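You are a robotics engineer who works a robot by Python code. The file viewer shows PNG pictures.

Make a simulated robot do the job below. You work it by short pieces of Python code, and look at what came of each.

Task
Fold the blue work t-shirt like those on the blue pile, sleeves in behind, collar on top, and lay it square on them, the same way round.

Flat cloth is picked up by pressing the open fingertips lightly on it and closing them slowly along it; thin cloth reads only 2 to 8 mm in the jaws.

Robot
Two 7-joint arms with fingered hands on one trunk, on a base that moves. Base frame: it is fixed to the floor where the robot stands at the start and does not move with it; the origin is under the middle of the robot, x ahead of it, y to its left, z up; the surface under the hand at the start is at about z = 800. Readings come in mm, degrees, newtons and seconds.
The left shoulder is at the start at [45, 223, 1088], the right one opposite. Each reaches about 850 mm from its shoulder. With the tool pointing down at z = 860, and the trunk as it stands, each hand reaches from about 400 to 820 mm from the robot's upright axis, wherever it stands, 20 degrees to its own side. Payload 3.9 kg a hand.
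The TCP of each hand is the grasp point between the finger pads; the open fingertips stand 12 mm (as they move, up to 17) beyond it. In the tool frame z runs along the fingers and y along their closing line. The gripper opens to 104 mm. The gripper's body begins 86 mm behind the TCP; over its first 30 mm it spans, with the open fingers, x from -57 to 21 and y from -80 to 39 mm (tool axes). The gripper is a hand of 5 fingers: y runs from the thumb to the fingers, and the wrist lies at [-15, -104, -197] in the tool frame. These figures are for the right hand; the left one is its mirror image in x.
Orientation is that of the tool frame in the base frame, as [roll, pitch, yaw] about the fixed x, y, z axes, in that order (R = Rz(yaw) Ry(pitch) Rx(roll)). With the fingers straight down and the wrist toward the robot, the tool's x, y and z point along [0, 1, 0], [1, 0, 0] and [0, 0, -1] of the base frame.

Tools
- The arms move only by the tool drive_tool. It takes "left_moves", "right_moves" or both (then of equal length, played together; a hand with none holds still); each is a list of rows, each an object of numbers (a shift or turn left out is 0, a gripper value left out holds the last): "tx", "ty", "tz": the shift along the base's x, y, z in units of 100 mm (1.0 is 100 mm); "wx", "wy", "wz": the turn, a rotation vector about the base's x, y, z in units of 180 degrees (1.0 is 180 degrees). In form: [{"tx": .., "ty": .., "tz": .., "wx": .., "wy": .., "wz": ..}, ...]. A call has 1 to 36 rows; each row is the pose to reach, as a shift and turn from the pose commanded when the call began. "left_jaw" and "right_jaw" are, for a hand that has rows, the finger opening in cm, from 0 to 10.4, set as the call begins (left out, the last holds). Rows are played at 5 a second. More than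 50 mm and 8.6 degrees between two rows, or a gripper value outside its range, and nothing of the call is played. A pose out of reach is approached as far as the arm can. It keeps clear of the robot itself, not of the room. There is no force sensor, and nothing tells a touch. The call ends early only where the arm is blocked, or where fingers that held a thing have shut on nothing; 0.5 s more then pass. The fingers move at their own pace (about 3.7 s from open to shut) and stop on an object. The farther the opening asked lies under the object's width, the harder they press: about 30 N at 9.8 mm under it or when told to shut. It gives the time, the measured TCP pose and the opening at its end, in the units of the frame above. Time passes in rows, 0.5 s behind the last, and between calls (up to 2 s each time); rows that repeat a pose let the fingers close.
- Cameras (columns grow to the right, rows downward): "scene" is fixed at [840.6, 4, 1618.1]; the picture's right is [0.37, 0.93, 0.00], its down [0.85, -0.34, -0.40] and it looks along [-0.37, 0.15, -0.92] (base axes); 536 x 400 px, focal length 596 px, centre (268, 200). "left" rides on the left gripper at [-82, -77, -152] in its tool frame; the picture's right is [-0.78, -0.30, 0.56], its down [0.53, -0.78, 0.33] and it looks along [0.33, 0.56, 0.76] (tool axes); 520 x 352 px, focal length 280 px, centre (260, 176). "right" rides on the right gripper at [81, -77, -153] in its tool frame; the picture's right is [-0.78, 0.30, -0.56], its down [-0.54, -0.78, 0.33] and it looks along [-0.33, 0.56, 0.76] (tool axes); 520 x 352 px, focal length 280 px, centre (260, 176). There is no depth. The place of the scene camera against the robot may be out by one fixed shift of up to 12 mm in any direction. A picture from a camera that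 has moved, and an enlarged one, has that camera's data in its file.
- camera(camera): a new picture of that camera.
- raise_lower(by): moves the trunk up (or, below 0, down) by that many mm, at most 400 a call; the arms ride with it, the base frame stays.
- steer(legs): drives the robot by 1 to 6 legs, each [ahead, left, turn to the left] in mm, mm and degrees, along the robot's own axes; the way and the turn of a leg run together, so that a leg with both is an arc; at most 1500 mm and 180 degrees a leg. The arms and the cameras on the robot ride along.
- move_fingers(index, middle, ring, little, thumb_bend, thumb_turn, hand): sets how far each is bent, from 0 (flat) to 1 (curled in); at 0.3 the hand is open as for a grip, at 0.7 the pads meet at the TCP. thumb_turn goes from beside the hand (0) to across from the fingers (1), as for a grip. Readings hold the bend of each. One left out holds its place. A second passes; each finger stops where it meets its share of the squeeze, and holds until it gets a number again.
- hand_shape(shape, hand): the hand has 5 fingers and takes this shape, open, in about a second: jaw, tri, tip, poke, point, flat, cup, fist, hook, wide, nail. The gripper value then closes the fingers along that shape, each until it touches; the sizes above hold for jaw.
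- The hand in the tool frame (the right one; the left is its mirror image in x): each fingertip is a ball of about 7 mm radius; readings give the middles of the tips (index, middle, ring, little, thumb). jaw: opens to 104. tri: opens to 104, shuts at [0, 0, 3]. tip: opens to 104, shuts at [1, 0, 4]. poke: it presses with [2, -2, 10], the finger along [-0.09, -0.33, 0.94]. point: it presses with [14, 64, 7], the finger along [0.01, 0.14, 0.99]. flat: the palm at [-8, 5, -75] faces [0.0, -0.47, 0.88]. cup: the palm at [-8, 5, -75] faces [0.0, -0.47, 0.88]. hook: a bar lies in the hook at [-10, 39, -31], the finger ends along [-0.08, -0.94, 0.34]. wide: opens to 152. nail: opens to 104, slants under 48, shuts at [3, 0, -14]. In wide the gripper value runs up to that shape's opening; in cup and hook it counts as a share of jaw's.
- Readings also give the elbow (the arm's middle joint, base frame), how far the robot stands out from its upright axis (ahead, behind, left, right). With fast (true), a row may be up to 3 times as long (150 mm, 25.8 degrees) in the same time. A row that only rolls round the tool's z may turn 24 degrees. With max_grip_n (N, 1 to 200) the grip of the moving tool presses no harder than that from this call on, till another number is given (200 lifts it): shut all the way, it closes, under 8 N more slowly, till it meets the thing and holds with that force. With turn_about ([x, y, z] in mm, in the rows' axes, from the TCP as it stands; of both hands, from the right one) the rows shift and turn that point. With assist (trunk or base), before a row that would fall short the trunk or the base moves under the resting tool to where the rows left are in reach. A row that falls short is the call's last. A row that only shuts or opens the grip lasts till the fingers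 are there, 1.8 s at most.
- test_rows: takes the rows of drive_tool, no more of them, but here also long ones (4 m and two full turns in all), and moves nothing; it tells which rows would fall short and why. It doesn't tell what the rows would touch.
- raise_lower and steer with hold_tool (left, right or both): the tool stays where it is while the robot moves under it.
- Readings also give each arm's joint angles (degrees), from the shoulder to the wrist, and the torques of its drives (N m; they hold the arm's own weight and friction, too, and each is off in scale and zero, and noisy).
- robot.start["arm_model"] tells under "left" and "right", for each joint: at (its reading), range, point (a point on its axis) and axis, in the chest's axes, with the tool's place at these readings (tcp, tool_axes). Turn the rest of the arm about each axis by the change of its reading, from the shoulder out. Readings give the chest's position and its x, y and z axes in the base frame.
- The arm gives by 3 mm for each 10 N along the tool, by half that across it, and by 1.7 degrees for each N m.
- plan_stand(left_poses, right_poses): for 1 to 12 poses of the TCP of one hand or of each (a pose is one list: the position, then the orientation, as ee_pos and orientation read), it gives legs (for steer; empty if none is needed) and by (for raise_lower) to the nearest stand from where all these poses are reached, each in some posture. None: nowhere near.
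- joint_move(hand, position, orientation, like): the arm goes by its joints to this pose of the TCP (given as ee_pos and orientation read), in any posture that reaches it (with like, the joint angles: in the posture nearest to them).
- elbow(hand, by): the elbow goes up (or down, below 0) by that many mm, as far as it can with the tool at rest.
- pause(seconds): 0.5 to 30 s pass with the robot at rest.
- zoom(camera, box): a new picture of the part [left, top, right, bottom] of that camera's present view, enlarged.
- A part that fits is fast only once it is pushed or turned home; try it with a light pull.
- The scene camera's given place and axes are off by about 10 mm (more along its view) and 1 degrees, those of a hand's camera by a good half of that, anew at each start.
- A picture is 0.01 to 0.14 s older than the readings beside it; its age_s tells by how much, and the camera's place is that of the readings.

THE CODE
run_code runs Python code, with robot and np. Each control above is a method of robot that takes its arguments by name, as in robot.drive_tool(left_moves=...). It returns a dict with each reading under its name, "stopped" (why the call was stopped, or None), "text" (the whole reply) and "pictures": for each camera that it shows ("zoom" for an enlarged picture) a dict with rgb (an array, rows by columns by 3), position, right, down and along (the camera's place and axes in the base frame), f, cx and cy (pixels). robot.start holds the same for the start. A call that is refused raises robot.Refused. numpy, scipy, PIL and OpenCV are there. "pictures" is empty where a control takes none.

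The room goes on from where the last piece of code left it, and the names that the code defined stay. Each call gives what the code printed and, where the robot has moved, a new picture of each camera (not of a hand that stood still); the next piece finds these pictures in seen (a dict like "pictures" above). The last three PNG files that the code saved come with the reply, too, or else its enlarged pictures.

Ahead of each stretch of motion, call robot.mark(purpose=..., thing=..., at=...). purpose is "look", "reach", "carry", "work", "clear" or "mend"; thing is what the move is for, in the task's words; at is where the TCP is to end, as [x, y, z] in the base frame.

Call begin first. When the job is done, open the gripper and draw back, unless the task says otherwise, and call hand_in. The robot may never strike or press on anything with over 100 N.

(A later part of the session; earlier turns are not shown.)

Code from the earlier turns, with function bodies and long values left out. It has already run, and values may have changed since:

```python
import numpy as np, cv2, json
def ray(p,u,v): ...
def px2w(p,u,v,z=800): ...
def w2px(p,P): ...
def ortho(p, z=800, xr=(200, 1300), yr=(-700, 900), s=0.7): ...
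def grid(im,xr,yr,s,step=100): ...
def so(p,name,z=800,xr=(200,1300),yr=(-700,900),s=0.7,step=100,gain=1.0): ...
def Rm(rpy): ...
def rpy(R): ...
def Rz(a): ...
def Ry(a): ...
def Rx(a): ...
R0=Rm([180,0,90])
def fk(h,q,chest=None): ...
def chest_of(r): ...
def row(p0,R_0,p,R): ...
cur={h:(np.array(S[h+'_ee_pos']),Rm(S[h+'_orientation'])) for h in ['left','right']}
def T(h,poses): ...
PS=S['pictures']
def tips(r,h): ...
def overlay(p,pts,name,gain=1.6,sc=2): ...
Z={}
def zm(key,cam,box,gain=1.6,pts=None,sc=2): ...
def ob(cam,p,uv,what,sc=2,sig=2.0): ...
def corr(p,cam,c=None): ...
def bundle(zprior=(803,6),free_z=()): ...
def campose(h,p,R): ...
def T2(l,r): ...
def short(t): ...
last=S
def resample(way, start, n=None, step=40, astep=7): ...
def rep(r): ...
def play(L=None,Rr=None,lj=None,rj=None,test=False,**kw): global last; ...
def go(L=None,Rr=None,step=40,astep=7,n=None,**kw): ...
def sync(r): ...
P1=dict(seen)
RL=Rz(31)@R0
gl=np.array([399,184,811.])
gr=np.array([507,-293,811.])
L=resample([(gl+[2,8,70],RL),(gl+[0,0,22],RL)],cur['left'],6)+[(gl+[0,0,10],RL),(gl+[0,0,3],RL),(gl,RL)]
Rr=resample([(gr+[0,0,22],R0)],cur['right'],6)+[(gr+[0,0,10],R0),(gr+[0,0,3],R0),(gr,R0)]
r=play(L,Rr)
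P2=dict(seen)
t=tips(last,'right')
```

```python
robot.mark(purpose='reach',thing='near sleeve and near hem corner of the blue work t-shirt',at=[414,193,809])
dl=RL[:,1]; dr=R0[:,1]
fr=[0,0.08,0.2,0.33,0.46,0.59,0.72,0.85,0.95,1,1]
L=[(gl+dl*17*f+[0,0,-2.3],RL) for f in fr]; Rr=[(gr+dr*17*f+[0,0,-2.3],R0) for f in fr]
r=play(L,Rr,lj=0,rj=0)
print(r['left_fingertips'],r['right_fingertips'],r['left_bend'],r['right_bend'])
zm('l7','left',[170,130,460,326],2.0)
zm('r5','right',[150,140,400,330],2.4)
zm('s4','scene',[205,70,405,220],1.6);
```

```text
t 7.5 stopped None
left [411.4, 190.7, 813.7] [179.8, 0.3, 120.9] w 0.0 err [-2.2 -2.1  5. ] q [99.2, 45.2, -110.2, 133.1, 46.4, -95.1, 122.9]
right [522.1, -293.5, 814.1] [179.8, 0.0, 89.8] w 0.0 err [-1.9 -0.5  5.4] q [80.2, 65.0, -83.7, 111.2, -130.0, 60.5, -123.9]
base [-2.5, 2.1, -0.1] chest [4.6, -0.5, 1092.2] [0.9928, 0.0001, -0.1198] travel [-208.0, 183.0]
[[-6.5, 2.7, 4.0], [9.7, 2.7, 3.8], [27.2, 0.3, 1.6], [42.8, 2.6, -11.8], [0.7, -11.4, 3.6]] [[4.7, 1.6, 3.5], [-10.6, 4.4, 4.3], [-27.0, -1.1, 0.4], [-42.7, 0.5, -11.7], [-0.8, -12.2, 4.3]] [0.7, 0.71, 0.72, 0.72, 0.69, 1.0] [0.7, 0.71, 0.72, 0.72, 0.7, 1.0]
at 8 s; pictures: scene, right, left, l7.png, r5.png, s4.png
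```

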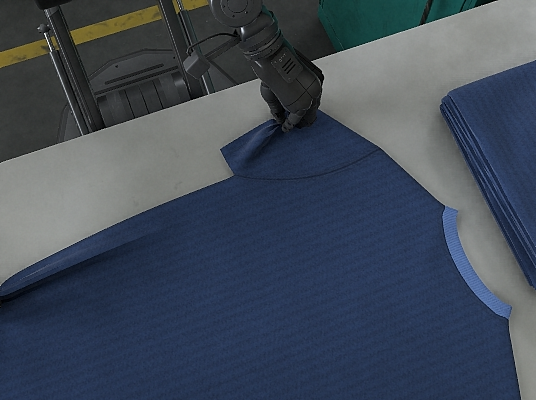

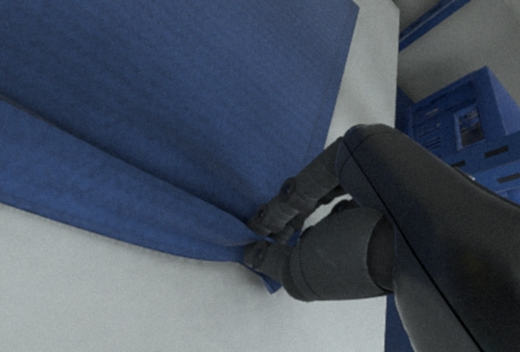

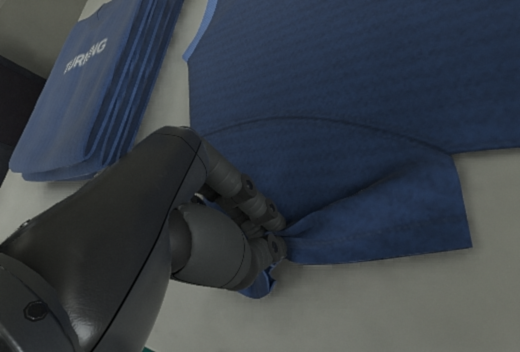

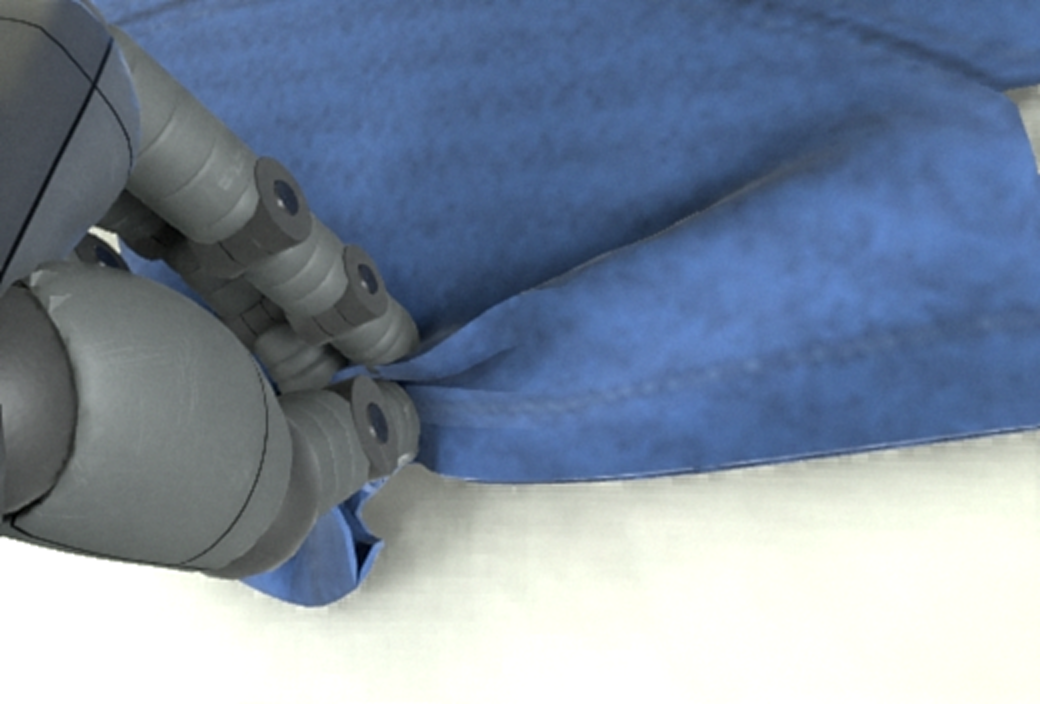

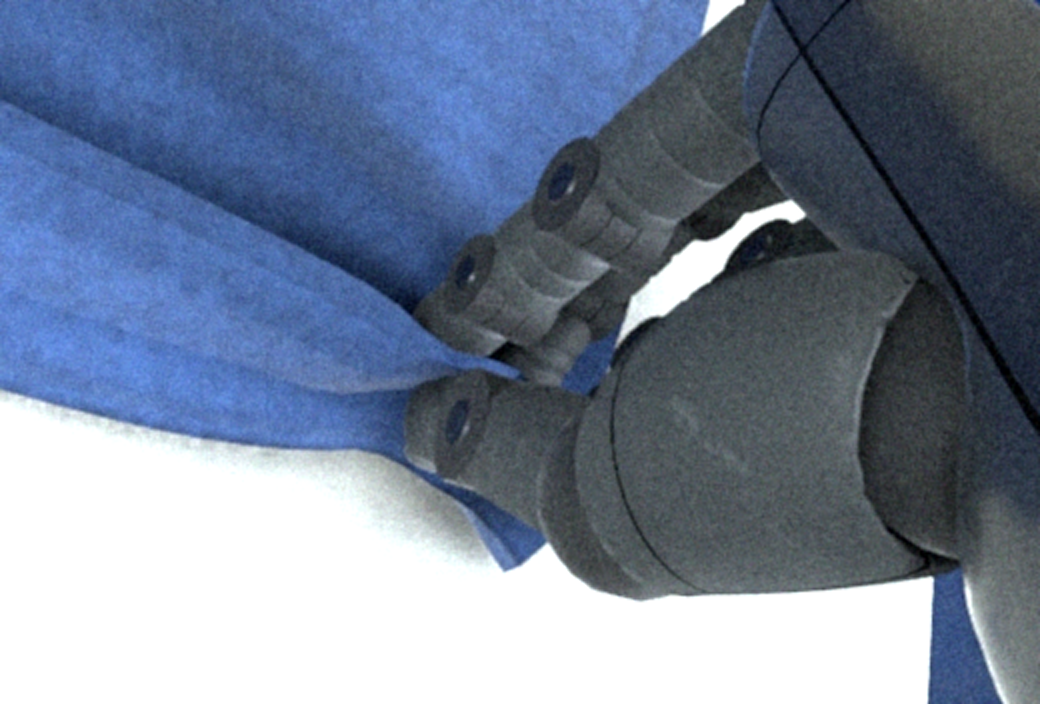

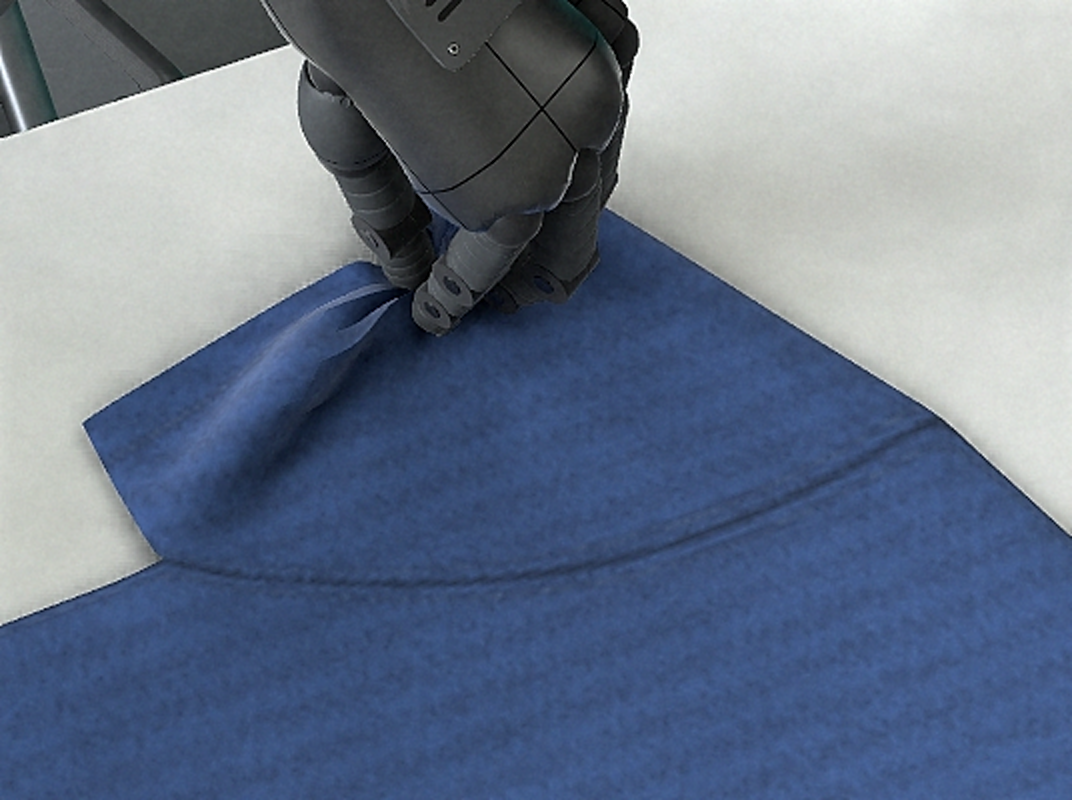

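```python
P3=dict(seen)
def W(p,cam,uvs,z=803,sc=1): 
    q=corr(p,cam); return [np.round(px2w(q,u/sc,v/sc,z)[:2]).tolist() for u,v in uvs]
print(W(P3['scene'],'scene',[(443,206),(510,319)]),W(Z['s4'],'scene',[(937,415),(162,559),(83,423)],sc=2),W(P3['right'],'right',[(359,6),(327,135)]))
so(corr(P3['scene'],'scene'),'o_scene.png',z=803,xr=(250,1000),yr=(-400,600),s=1.1,gain=1.6)
```

```text
[[619.0, 353.0], [801.0, 359.0]] [[498.0, 309.0], [459.0, 86.0], [410.0, 80.0]] [[956.0, -337.0], [656.0, -332.0]]
at 8 s; pictures: o_scene.png
```

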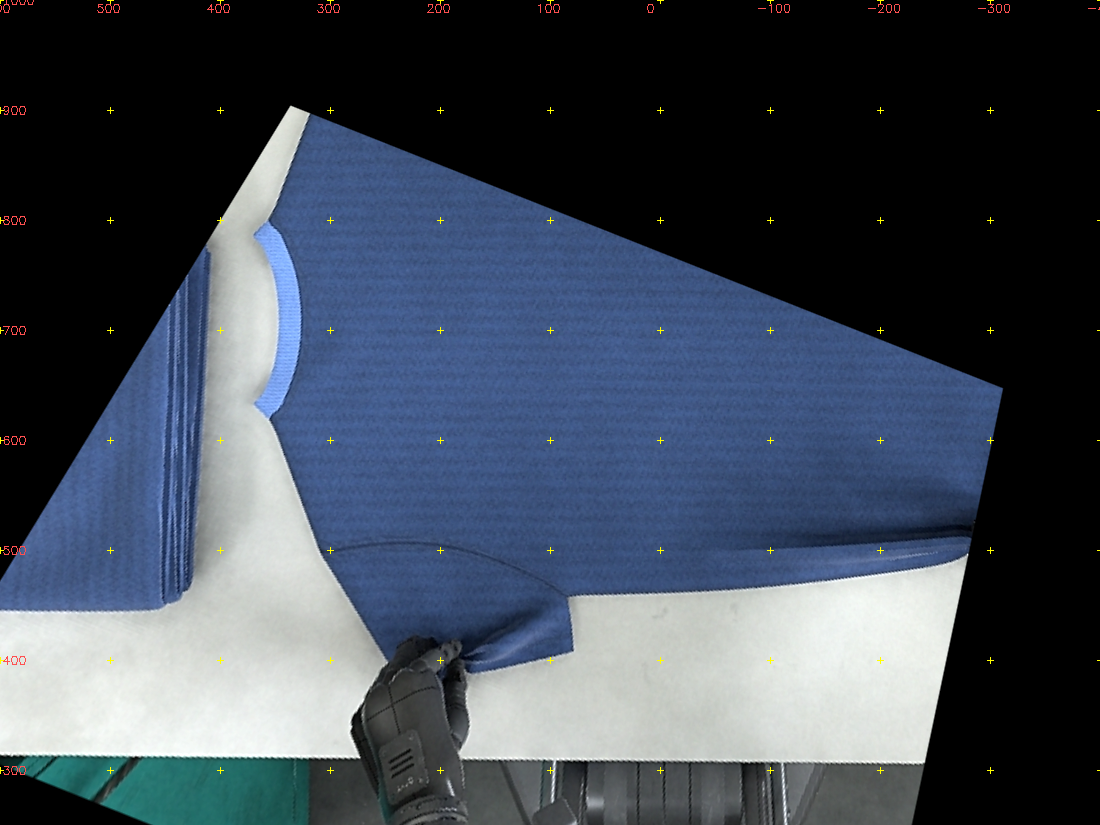

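```python
robot.mark(purpose='work',thing='blue work t-shirt: fold the near side in',at=[724,191,830])
def arc(p0,p1,H,s):
    # between a triangle and an ellipse
    p0=np.array(p0,float);p1=np.array(p1,float)
    p=p0+(p1-p0)*s
    tri=1-abs(2*s-1); ell=np.sqrt(max(0,1-(2*s-1)**2)); sn=np.sin(np.pi*s)
    p[2]+=H*(0.75*sn+0.25*ell)
    return p
l0=cur['left'][0].copy(); r0=cur['right'][0].copy()
l0[2]=r0[2]=813
l1=np.array([726,191,830.]); r1=np.array([642,-295,830.])
ss=[0.02,0.07,0.14,0.22,0.31,0.41,0.5,0.59,0.68,0.77,0.85,0.92,0.97,1.0]
LA=[(arc(l0,l1,125,s),Ry(12*s)@Rz(31-55*s)@R0) for s in ss]
RA=[(arc(r0,r1,45,s),Ry(30*s)@R0) for s in ss]
print(np.round(LA[-1][1][:,2],2),np.round(RA[-1][1][:,2],2))
print(play(LA,RA,test=True))
r=play(LA[:7],RA[:7])
```

```text
[-0.21 -0.   -0.98] [-0.5  -0.   -0.87]
left hand would fall short: row 14 (row 14: the arm is stretched; short by 4.0 mm and 0.0 degrees; the last pose is in reach with the trunk moved by -150.0 mm; with assist the robot looks for a place from which the rows are in reach)
left fingertips at the last pose, as now bent (base frame): [[724.0, 184.0, 827.0], [731.0, 198.0, 826.0], [735.0, 215.0, 828.0], [746.0, 229.0, 839.0], [715.0, 196.0, 830.0]]
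right fingertips at the last pose, as now bent (base frame): [[641.0, -289.0, 826.0], [643.0, -305.0, 825.0], [640.0, -322.0, 831.0], [648.0, -337.0, 841.0], [630.0, -295.0, 832.0]]
t 10.2 stopped None
left [568.9, 191.1, 946.6] [-174.1, -0.3, 93.6] w 0.0 err [-0.9 -0.8  0.1] q [111.9, 43.4, -98.4, 98.3, 73.8, -74.4, 61.3]
right [582.0, -294.2, 867.0] [-165.1, 0.0, 90.2] w 0.0 err [-1.  -0.2  0.5] q [91.7, 50.4, -82.2, 85.0, -106.3, 75.1, -144.6]
base [-2.5, 2.1, -0.1] chest [7.6, -0.4, 1091.3] [0.9924, 0.0001, -0.1234] travel [-208.0, 183.0]
at 10 s; pictures: scene, right, left
```

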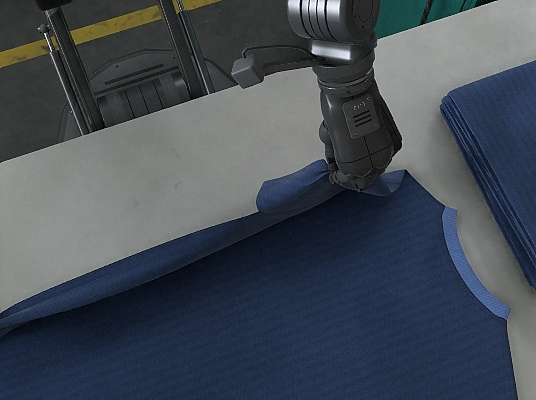

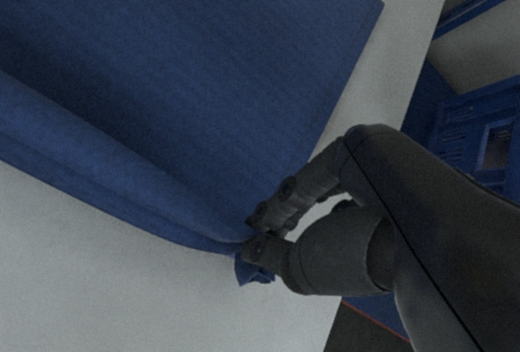

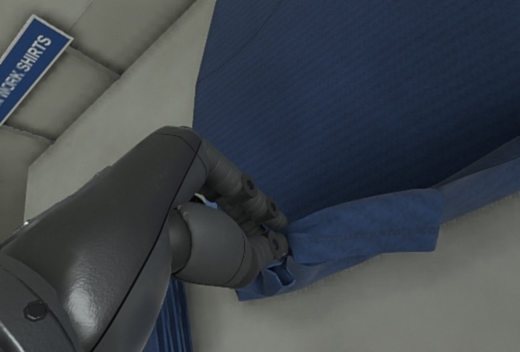

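```python
LA=[(arc(l0,l1,125,s),Ry(6)@Rz(31-55*s)@R0) for s in ss]
print(short(play(LA[7:],RA[7:],test=True)))
r=play(LA[7:],RA[7:])
def look(zr=803,xr=(350,1150),yr=(-450,550),s=1.05,cams=('scene','left','right'),gains=dict(scene=1.6,left=1.7,right=2.1)):
    for c in cams:
        p=robot.camera(camera=c)['pictures'][c]; PIC[c]=p
        so(corr(p,c),f'o_{c}.png',z=zr,xr=xr,yr=yr,s=s,gain=gains[c],step=50 if s>1.4 else 100)
PIC={}
look(808)
```

```text
every row is in reach
t 13.2 stopped None
left [726.1, 190.2, 829.8] [-174.5, 2.6, 66.1] w 0.0 err [ 0.1 -0.8 -0.2] q [91.9, 19.3, -88.1, 35.5, 94.5, -55.2, -9.6]
right [641.3, -296.0, 830.4] [-150.1, 0.1, 90.0] w 0.0 err [-0.7 -1.   0.4] q [91.9, 26.8, -83.1, 38.9, -98.0, 82.2, -168.0]
base [-2.5, 2.1, -0.1] chest [9.0, -0.3, 1090.9] [0.9922, 0.0001, -0.125] travel [-208.0, 183.0]
at 13 s; pictures: scene, right, left, o_scene.png, o_left.png, o_right.png
```

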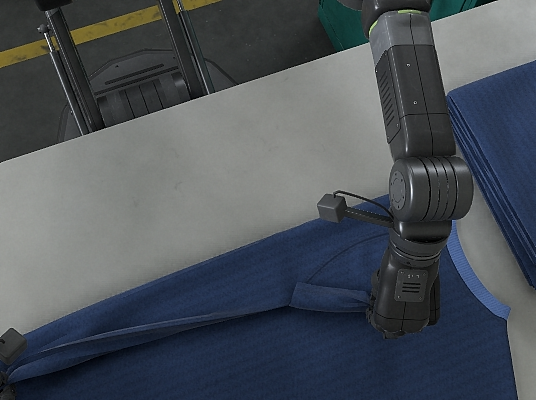

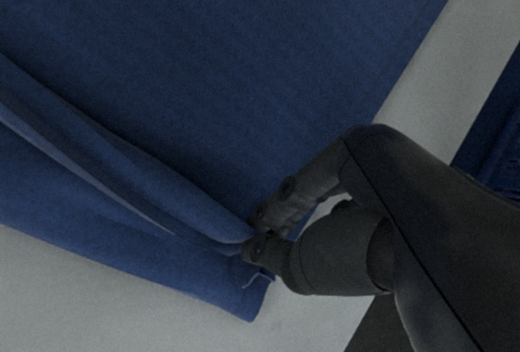

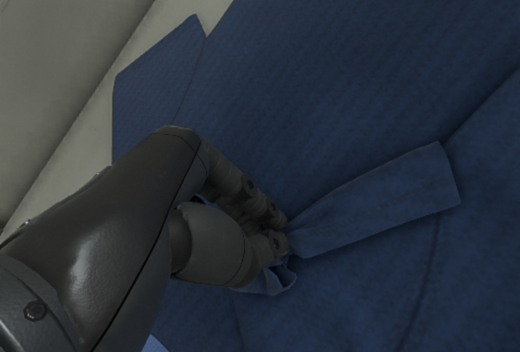

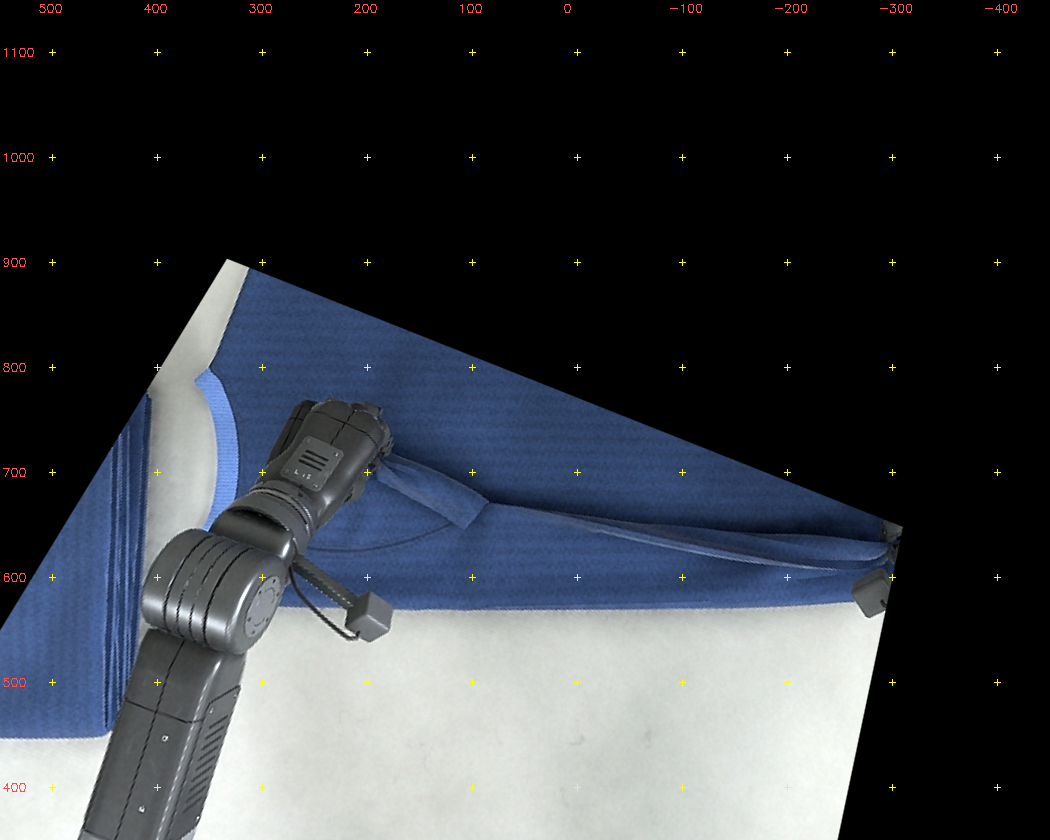

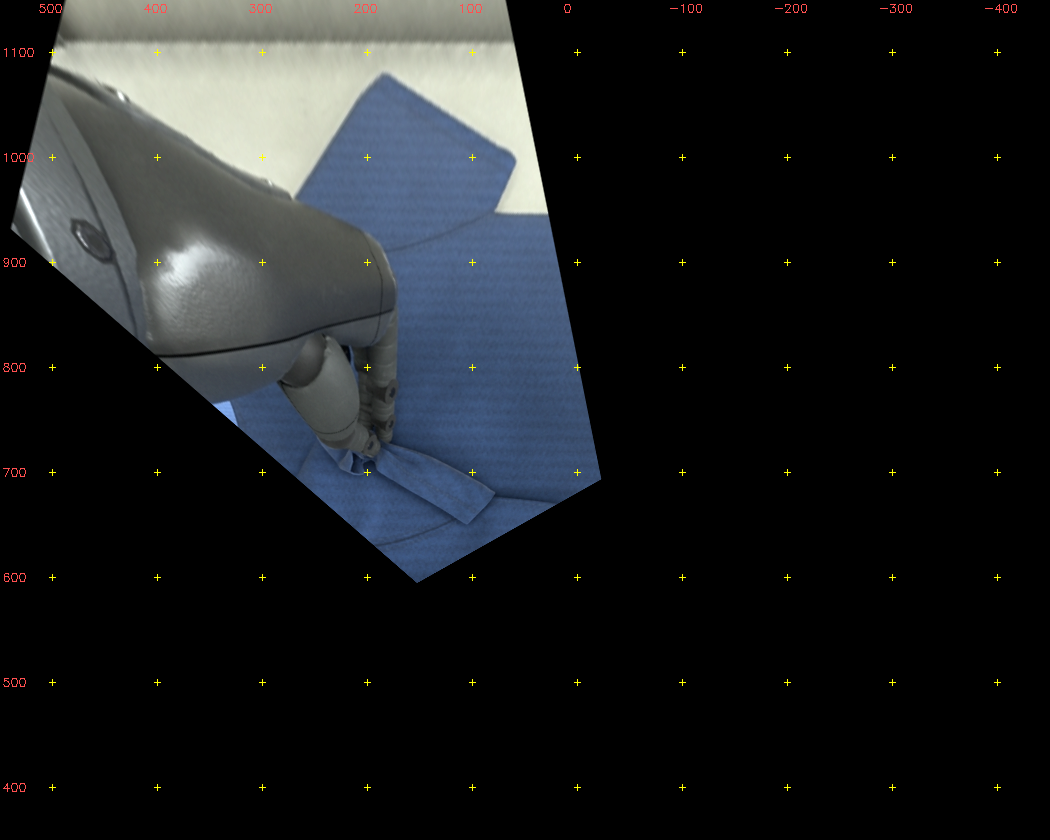

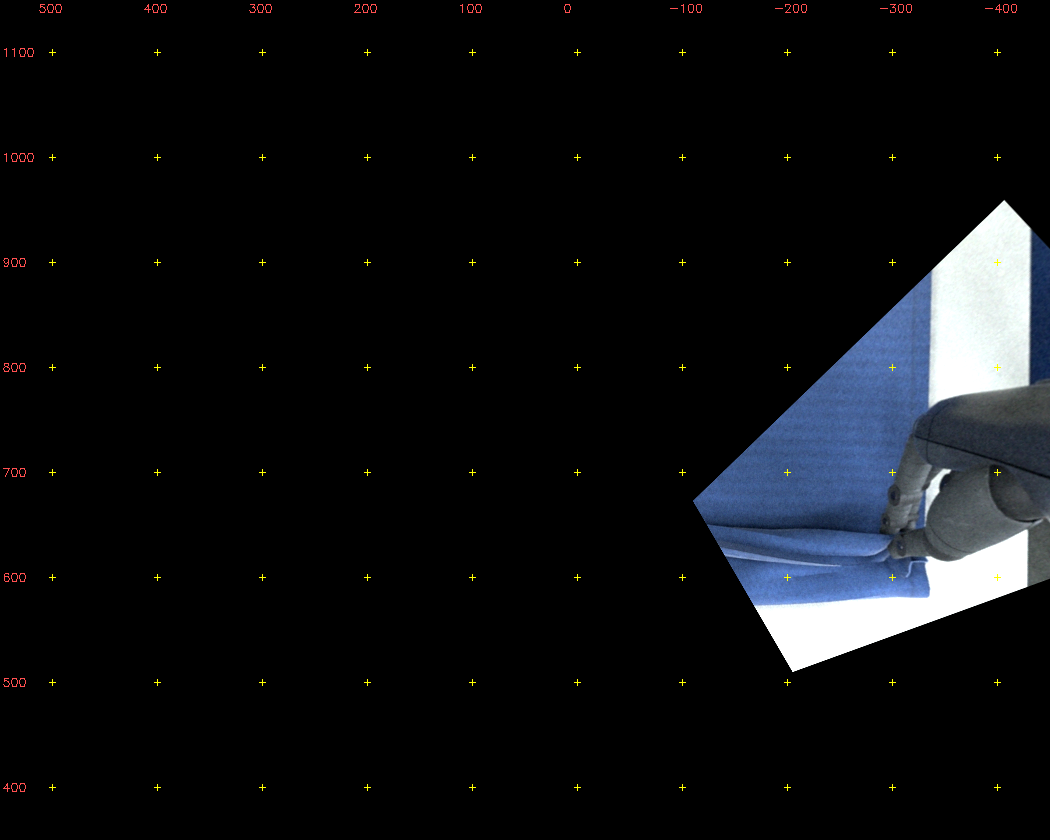

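```python
robot.mark(purpose='clear',thing='blue work t-shirt: near side',at=[755,191,900])
fr=np.linspace(0,1,9)[1:]
L=[(l1+[34*f,-4*f,3*f],Ry(6*(1-f))@Rz(-24+10*f)@R0) for f in fr]
Rr=[(r1+[40*f,0,2*f],Ry(30*(1-f))@R0) for f in fr]
L+=[(L[-1][0]+[d,0,h],Rz(-14)@R0) for d,h in [(3,12),(3,35),(0,70)]]
Rr+=[(Rr[-1][0]+[d,0,h],R0) for d,h in [(8,12),(14,35),(18,70)]]
print(short(play(L,Rr,test=True)))
r=play(L,Rr,lj=4.8,rj=4.8)
look(808,cams=('scene',))
```

```text
every row is in reach
t 16.6 stopped None
left [758.6, 185.8, 904.2] [180.0, -0.2, 75.9] w 48.4 err [-1.4 -1.2  1.2] q [99.4, 17.1, -92.7, 35.3, 89.8, -53.6, 4.9]
right [698.7, -295.3, 903.0] [-179.7, 0.2, 90.0] w 48.4 err [-1.3 -0.3  1. ] q [94.2, 39.7, -81.4, 64.8, -111.6, 62.1, -151.8]
base [-2.5, 2.1, -0.1] chest [8.8, -0.6, 1091.3] [0.9922, 0.0001, -0.1245] travel [-208.0, 183.0]
at 17 s; pictures: scene, right, left, o_scene.png
```

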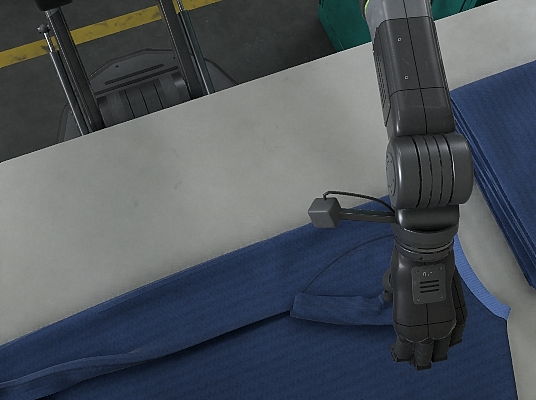

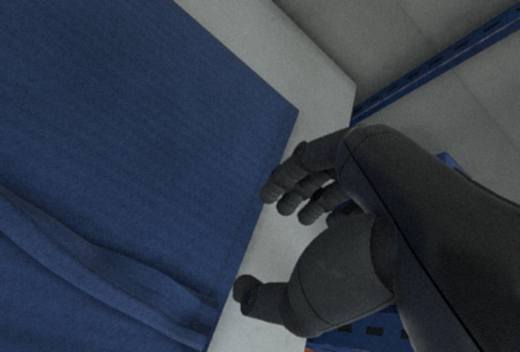

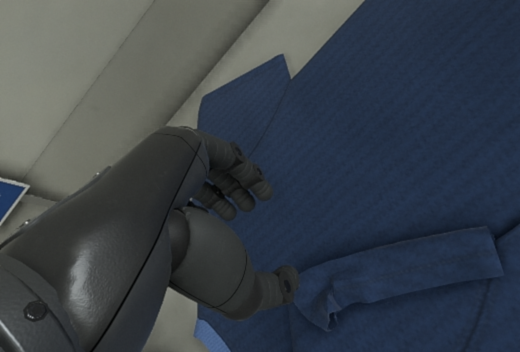

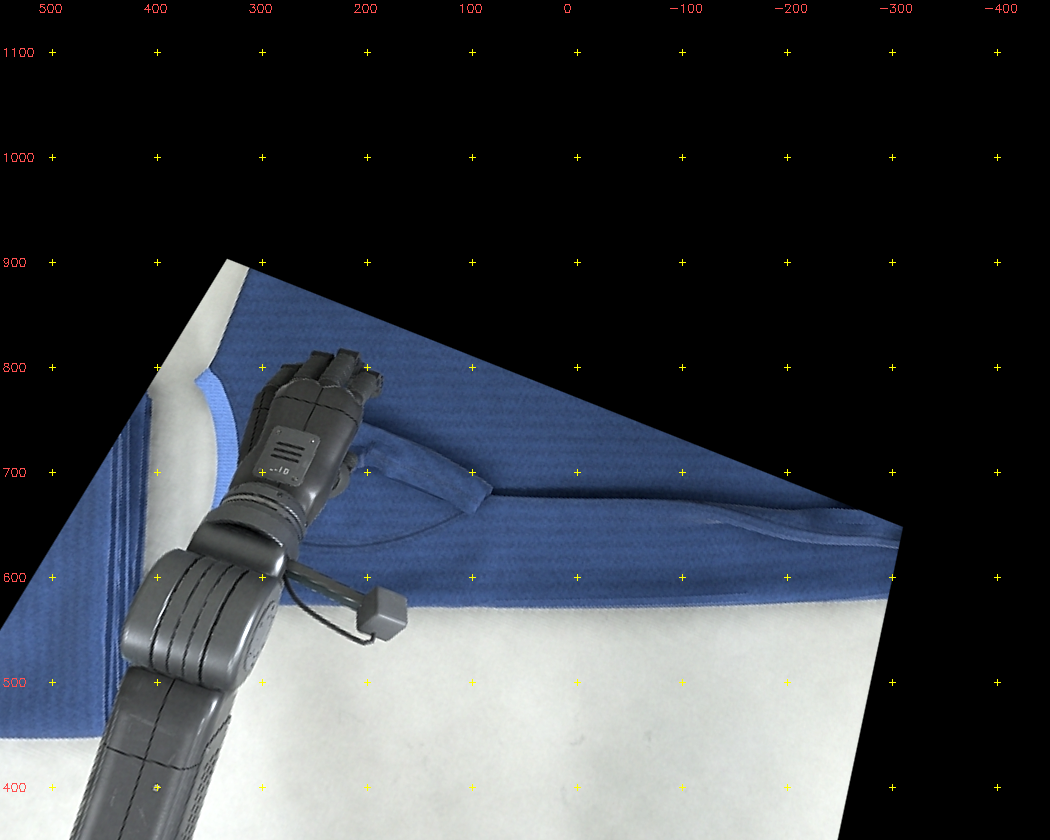

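```python
zm('a','left',[270,190,520,352],2.0)
zm('b','right',[0,170,270,352],2.4)
zm('c','scene',[0,280,160,400],2.0);
```

```text
at 17 s; pictures: a.png, b.png, c.png
```

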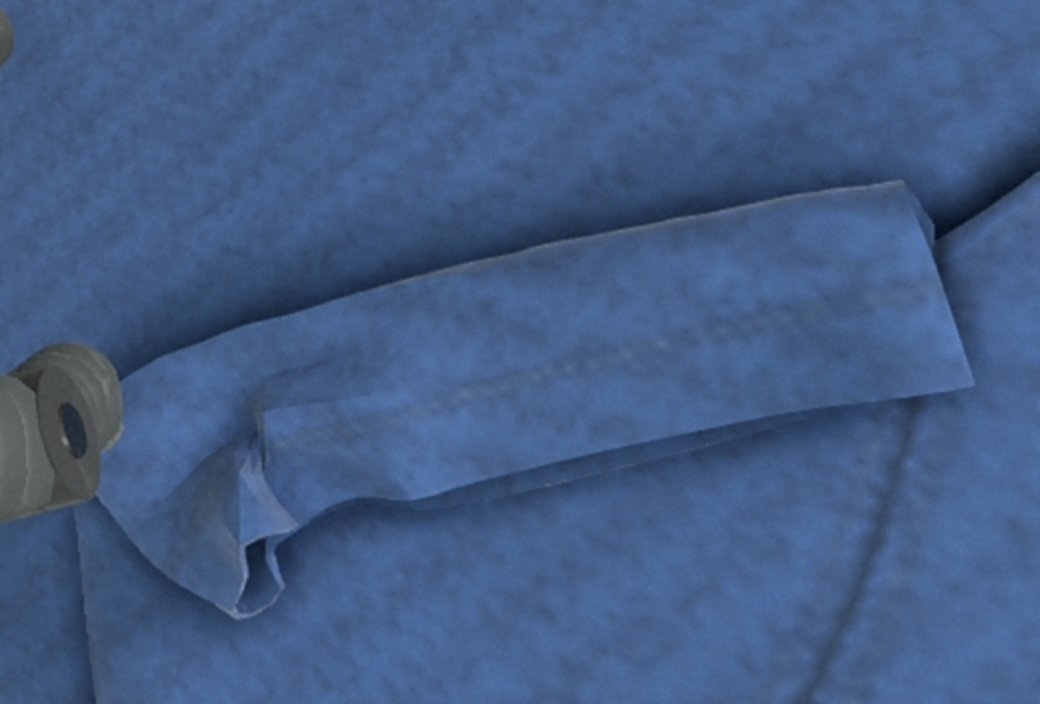

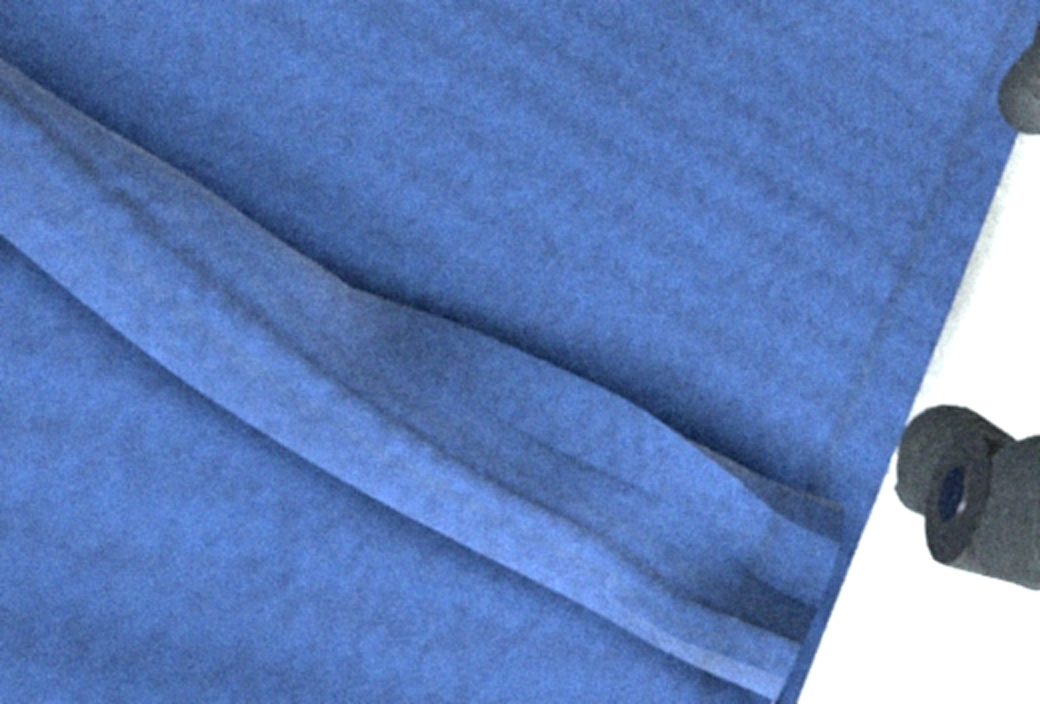

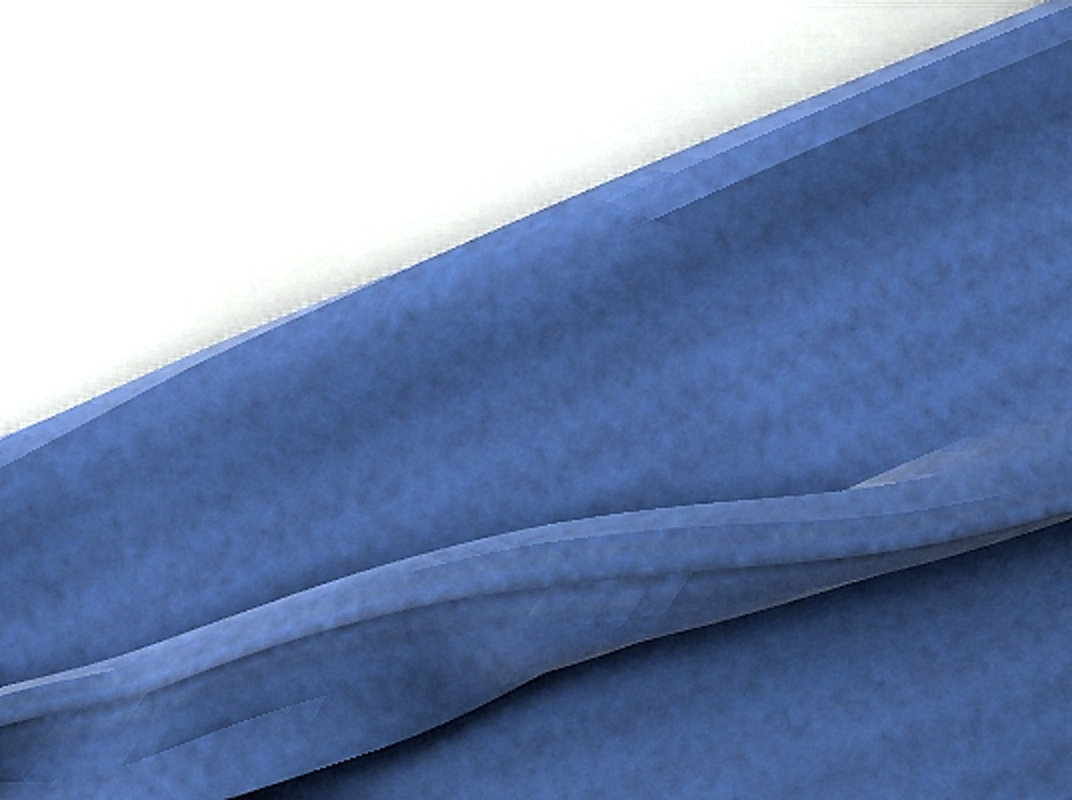

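```python
zm('d','scene',[275,255,410,355],2.0)
def tri(obs):
    A=np.zeros((3,3));b=np.zeros(3);rs=[]
    for p,cam,uv,sc in obs:
        o,d=ray(corr(p,cam),uv[0]/sc,uv[1]/sc); d/=np.linalg.norm(d); M=np.eye(3)-np.outer(d,d); A+=M;b+=M@o; rs.append((o,M))
    X=np.linalg.solve(A,b); return np.round(X,1),[round(float(np.linalg.norm(M@(X-o))),1) for o,M in rs]
so(corr(Z['b'],'right'),'o_right.png',z=815,xr=(550,800),yr=(-400,-100),s=3.2,gain=2.4,step=50)
so(corr(Z['c'],'scene'),'o_scene.png',z=815,xr=(550,800),yr=(-400,-100),s=3.2,gain=2.0,step=50)
```

```text
at 17 s; pictures: d.png, o_right.png, o_scene.png
```

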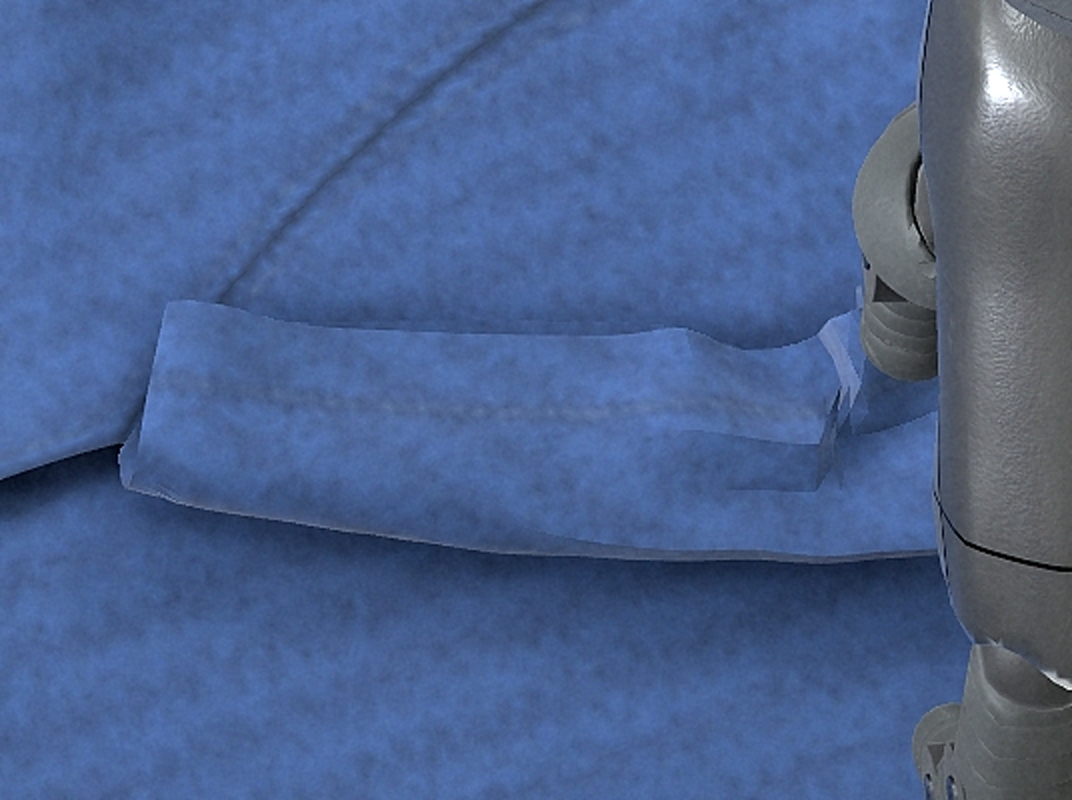

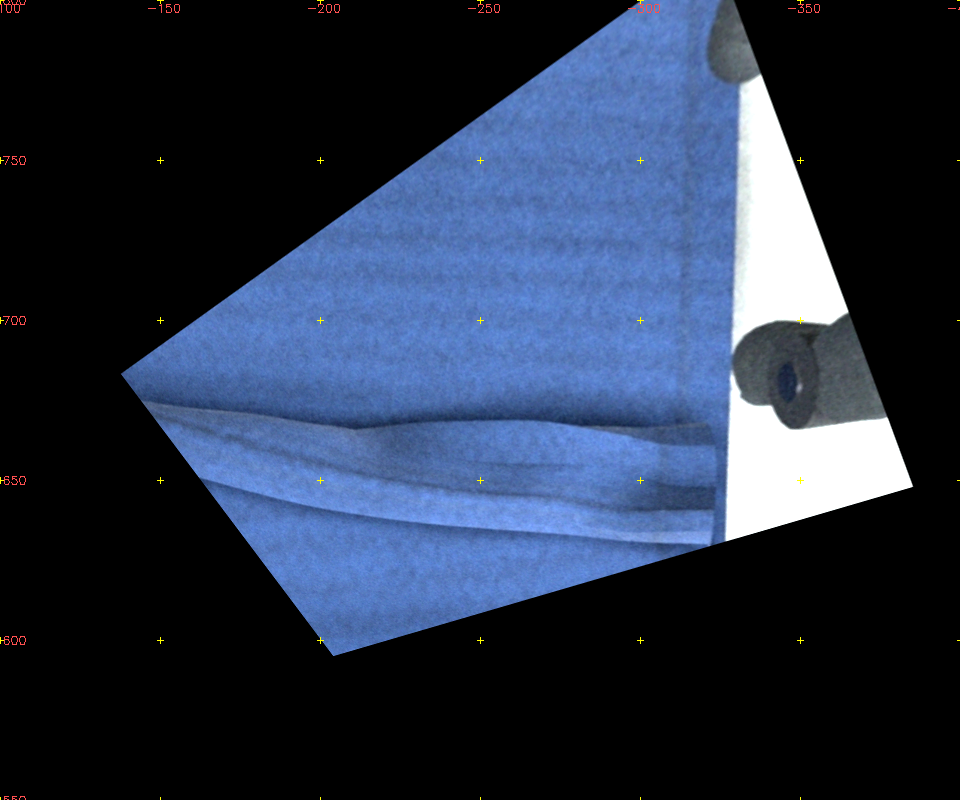

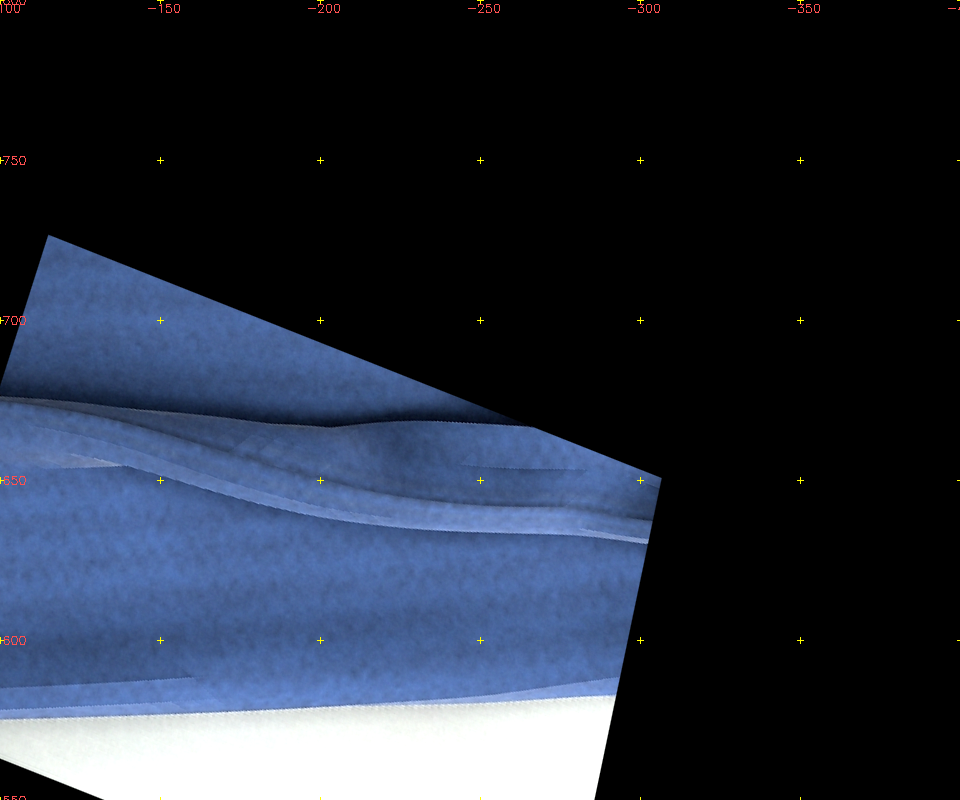

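```python
for nm,a,d in [('cuff inner corner',(974,386),(168,302)),('apex inner',(903,181),(130,486)),('armpit',(936,243),(122,445)),('kink',(412,500),(682,328)),('crease',(262,405),(820,446)),('edge',(297,527),(822,336))]:
    print(nm,tri([(Z['a'],'left',a,2),(Z['d'],'scene',d,2)]))
print('hem kink',tri([(Z['b'],'right',(352,288),2),(Z['c'],'scene',(540,674),2)]))
# seam on the flap: compare the two views at several heights
for zz in (805,808,811,814):
    print(zz,W(Z['a'],'left',[(912,410),(870,560),(812,700)],zz,2),W(Z['d'],'scene',[(230,290),(300,205),(400,115)],zz,2))
```

```text
cuff inner corner (array([663.5,  99.7, 820.8]), [0.4, 0.4])
apex inner (array([690. ,  81.6, 819.7]), [0.3, 0.3])
armpit (array([681.2,  84.3, 808.9]), [0.4, 0.4])
kink (array([699.8, 179.6, 820.8]), [0.2, 0.2])
crease (array([727.8, 190.4, 827.7]), [0.4, 0.4])
edge (array([709.3, 202. , 817.1]), [0.0, 0.0])
hem kink (array([ 665.9, -209. ,  804. ]), [2.8, 2.8])
805 [[666.0, 107.0], [654.0, 130.0], [645.0, 152.0]] [[662.0, 112.0], [652.0, 130.0], [644.0, 153.0]]
808 [[666.0, 108.0], [654.0, 130.0], [645.0, 152.0]] [[663.0, 112.0], [653.0, 129.0], [645.0, 152.0]]
811 [[666.0, 108.0], [654.0, 130.0], [645.0, 152.0]] [[663.0, 112.0], [654.0, 129.0], [645.0, 152.0]]
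814 [[666.0, 108.0], [655.0, 130.0], [645.0, 151.0]] [[664.0, 111.0], [654.0, 128.0], [646.0, 151.0]]
at 17 s; pictures: none, as the robot has not moved
```

```python
robot.mark(purpose='mend',thing='blue work t-shirt: turned-back cuff and hem edge',at=[790,114,832])
RLs=Rz(-29)@Ry(-20)@R0; RRs=Ry(-20)@R0
thL=np.array(last['left_fingertips'][4]); thR=np.array(last['right_fingertips'][4])
nL=np.array([np.cos(np.radians(29)),-np.sin(np.radians(29)),0]); nR=np.array([1.,0,0])
aL=np.array([679,176,816.])-RLs@thL; aR=np.array([614,-280,813.5])-RRs@thR
L=resample([(aL+[0,0,25],RLs)],cur['left'],4)+[(aL+[0,0,8],RLs),(aL,RLs)]+[(aL+nL*d,RLs) for d in (8,20,34,48,62,76,88,98)]+[(aL+nL*104+[0,0,15],RLs),(aL+nL*104+[0,0,50],RLs)]
Rr=resample([(aR+[0,0,25],RRs)],cur['right'],4)+[(aR+[0,0,8],RRs),(aR,RRs)]+[(aR+nR*d,RRs) for d in (8,20,34,48,62,76,88,98)]+[(aR+nR*106+[0,0,15],RRs),(aR+nR*112+[0,0,50],RRs)]
t=play(L,Rr,test=True);print(t)
if t.startswith('every'):
    r=play(L,Rr); look(808,cams=('scene',))
```

```text
every row is in reach
left fingertips at the last pose, as now bent (base frame): [[818.0, 91.0, 888.0], [826.0, 105.0, 888.0], [833.0, 120.0, 891.0], [838.0, 134.0, 904.0], [769.0, 125.0, 867.0]]
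right fingertips at the last pose, as now bent (base frame): [[784.0, -274.0, 886.0], [784.0, -291.0, 885.0], [784.0, -307.0, 889.0], [781.0, -323.0, 900.0], [725.0, -280.0, 864.0]]
t 20.4 stopped None
left [793.8, 110.5, 881.0] [160.0, 0.2, 61.2] w 48.4 err [-1.6 -0.5  1.1] q [90.8, 15.8, -86.6, 36.7, 98.6, -30.1, -16.0]
right [753.3, -280.2, 877.9] [159.9, 0.1, 90.2] w 48.4 err [-1.8 -0.4  1. ] q [88.7, 39.6, -86.0, 67.2, -133.6, 38.8, -133.0]
base [-2.5, 2.1, -0.1] chest [8.7, -0.9, 1091.6] [0.9923, 0.0001, -0.1242] travel [-208.0, 183.0]
at 20 s; pictures: scene, right, left, o_scene.png
```

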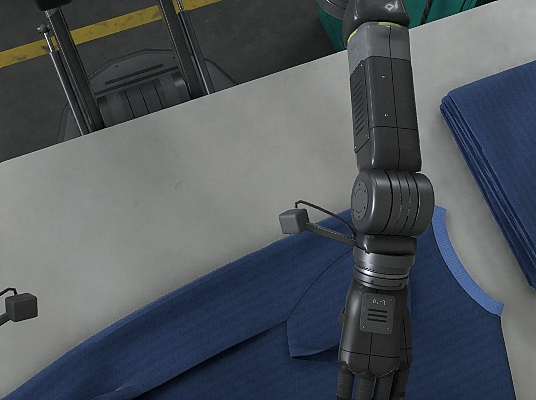

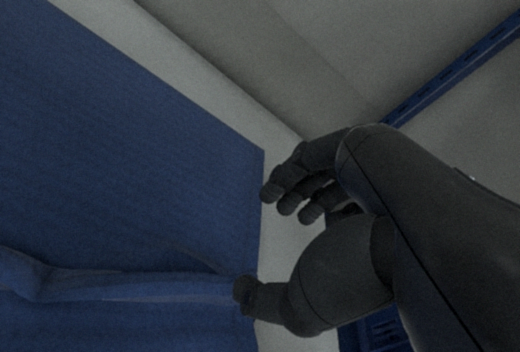

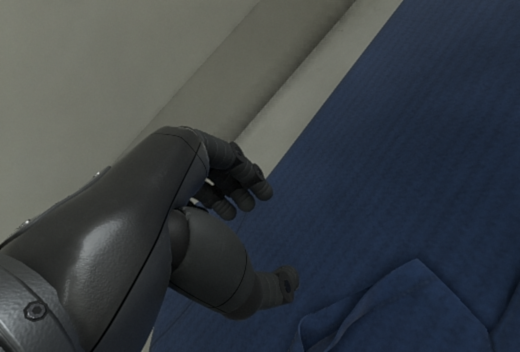

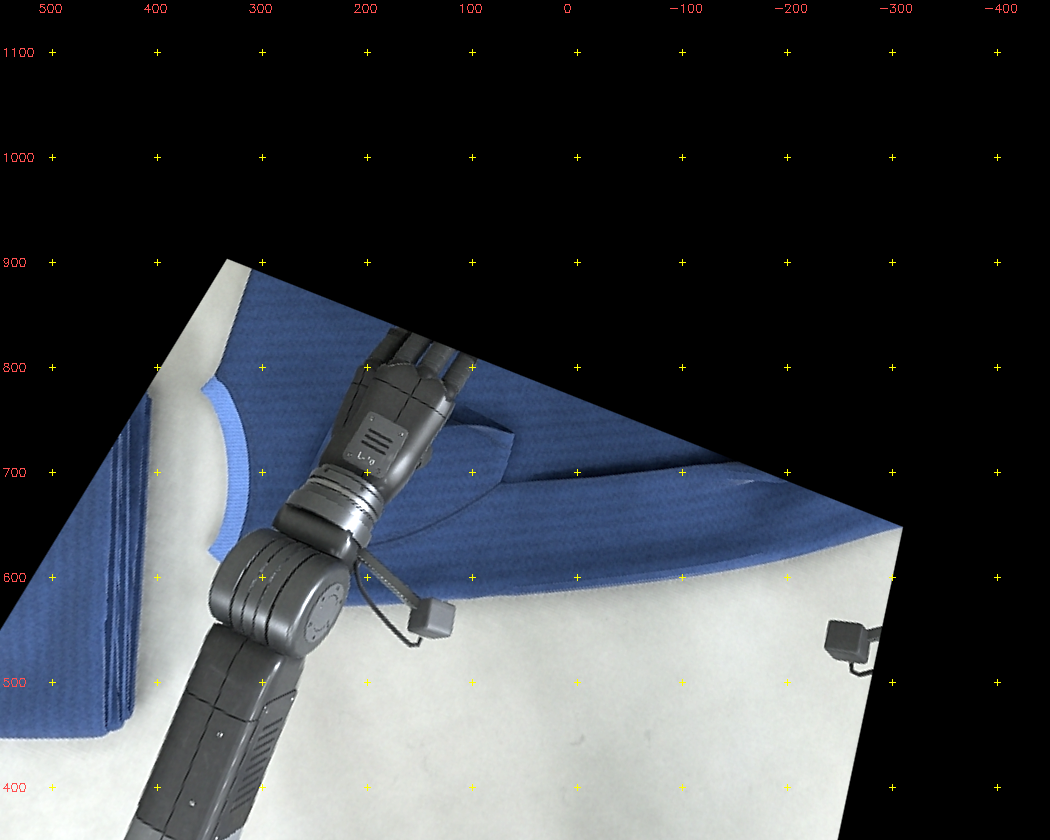

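```python
look(806,xr=(500,1150),yr=(-450,450),s=1.2,cams=('left','right'))
zm('b','right',[0,140,310,352],2.4);
```

```text
at 21 s; pictures: o_left.png, o_right.png, b.png
```

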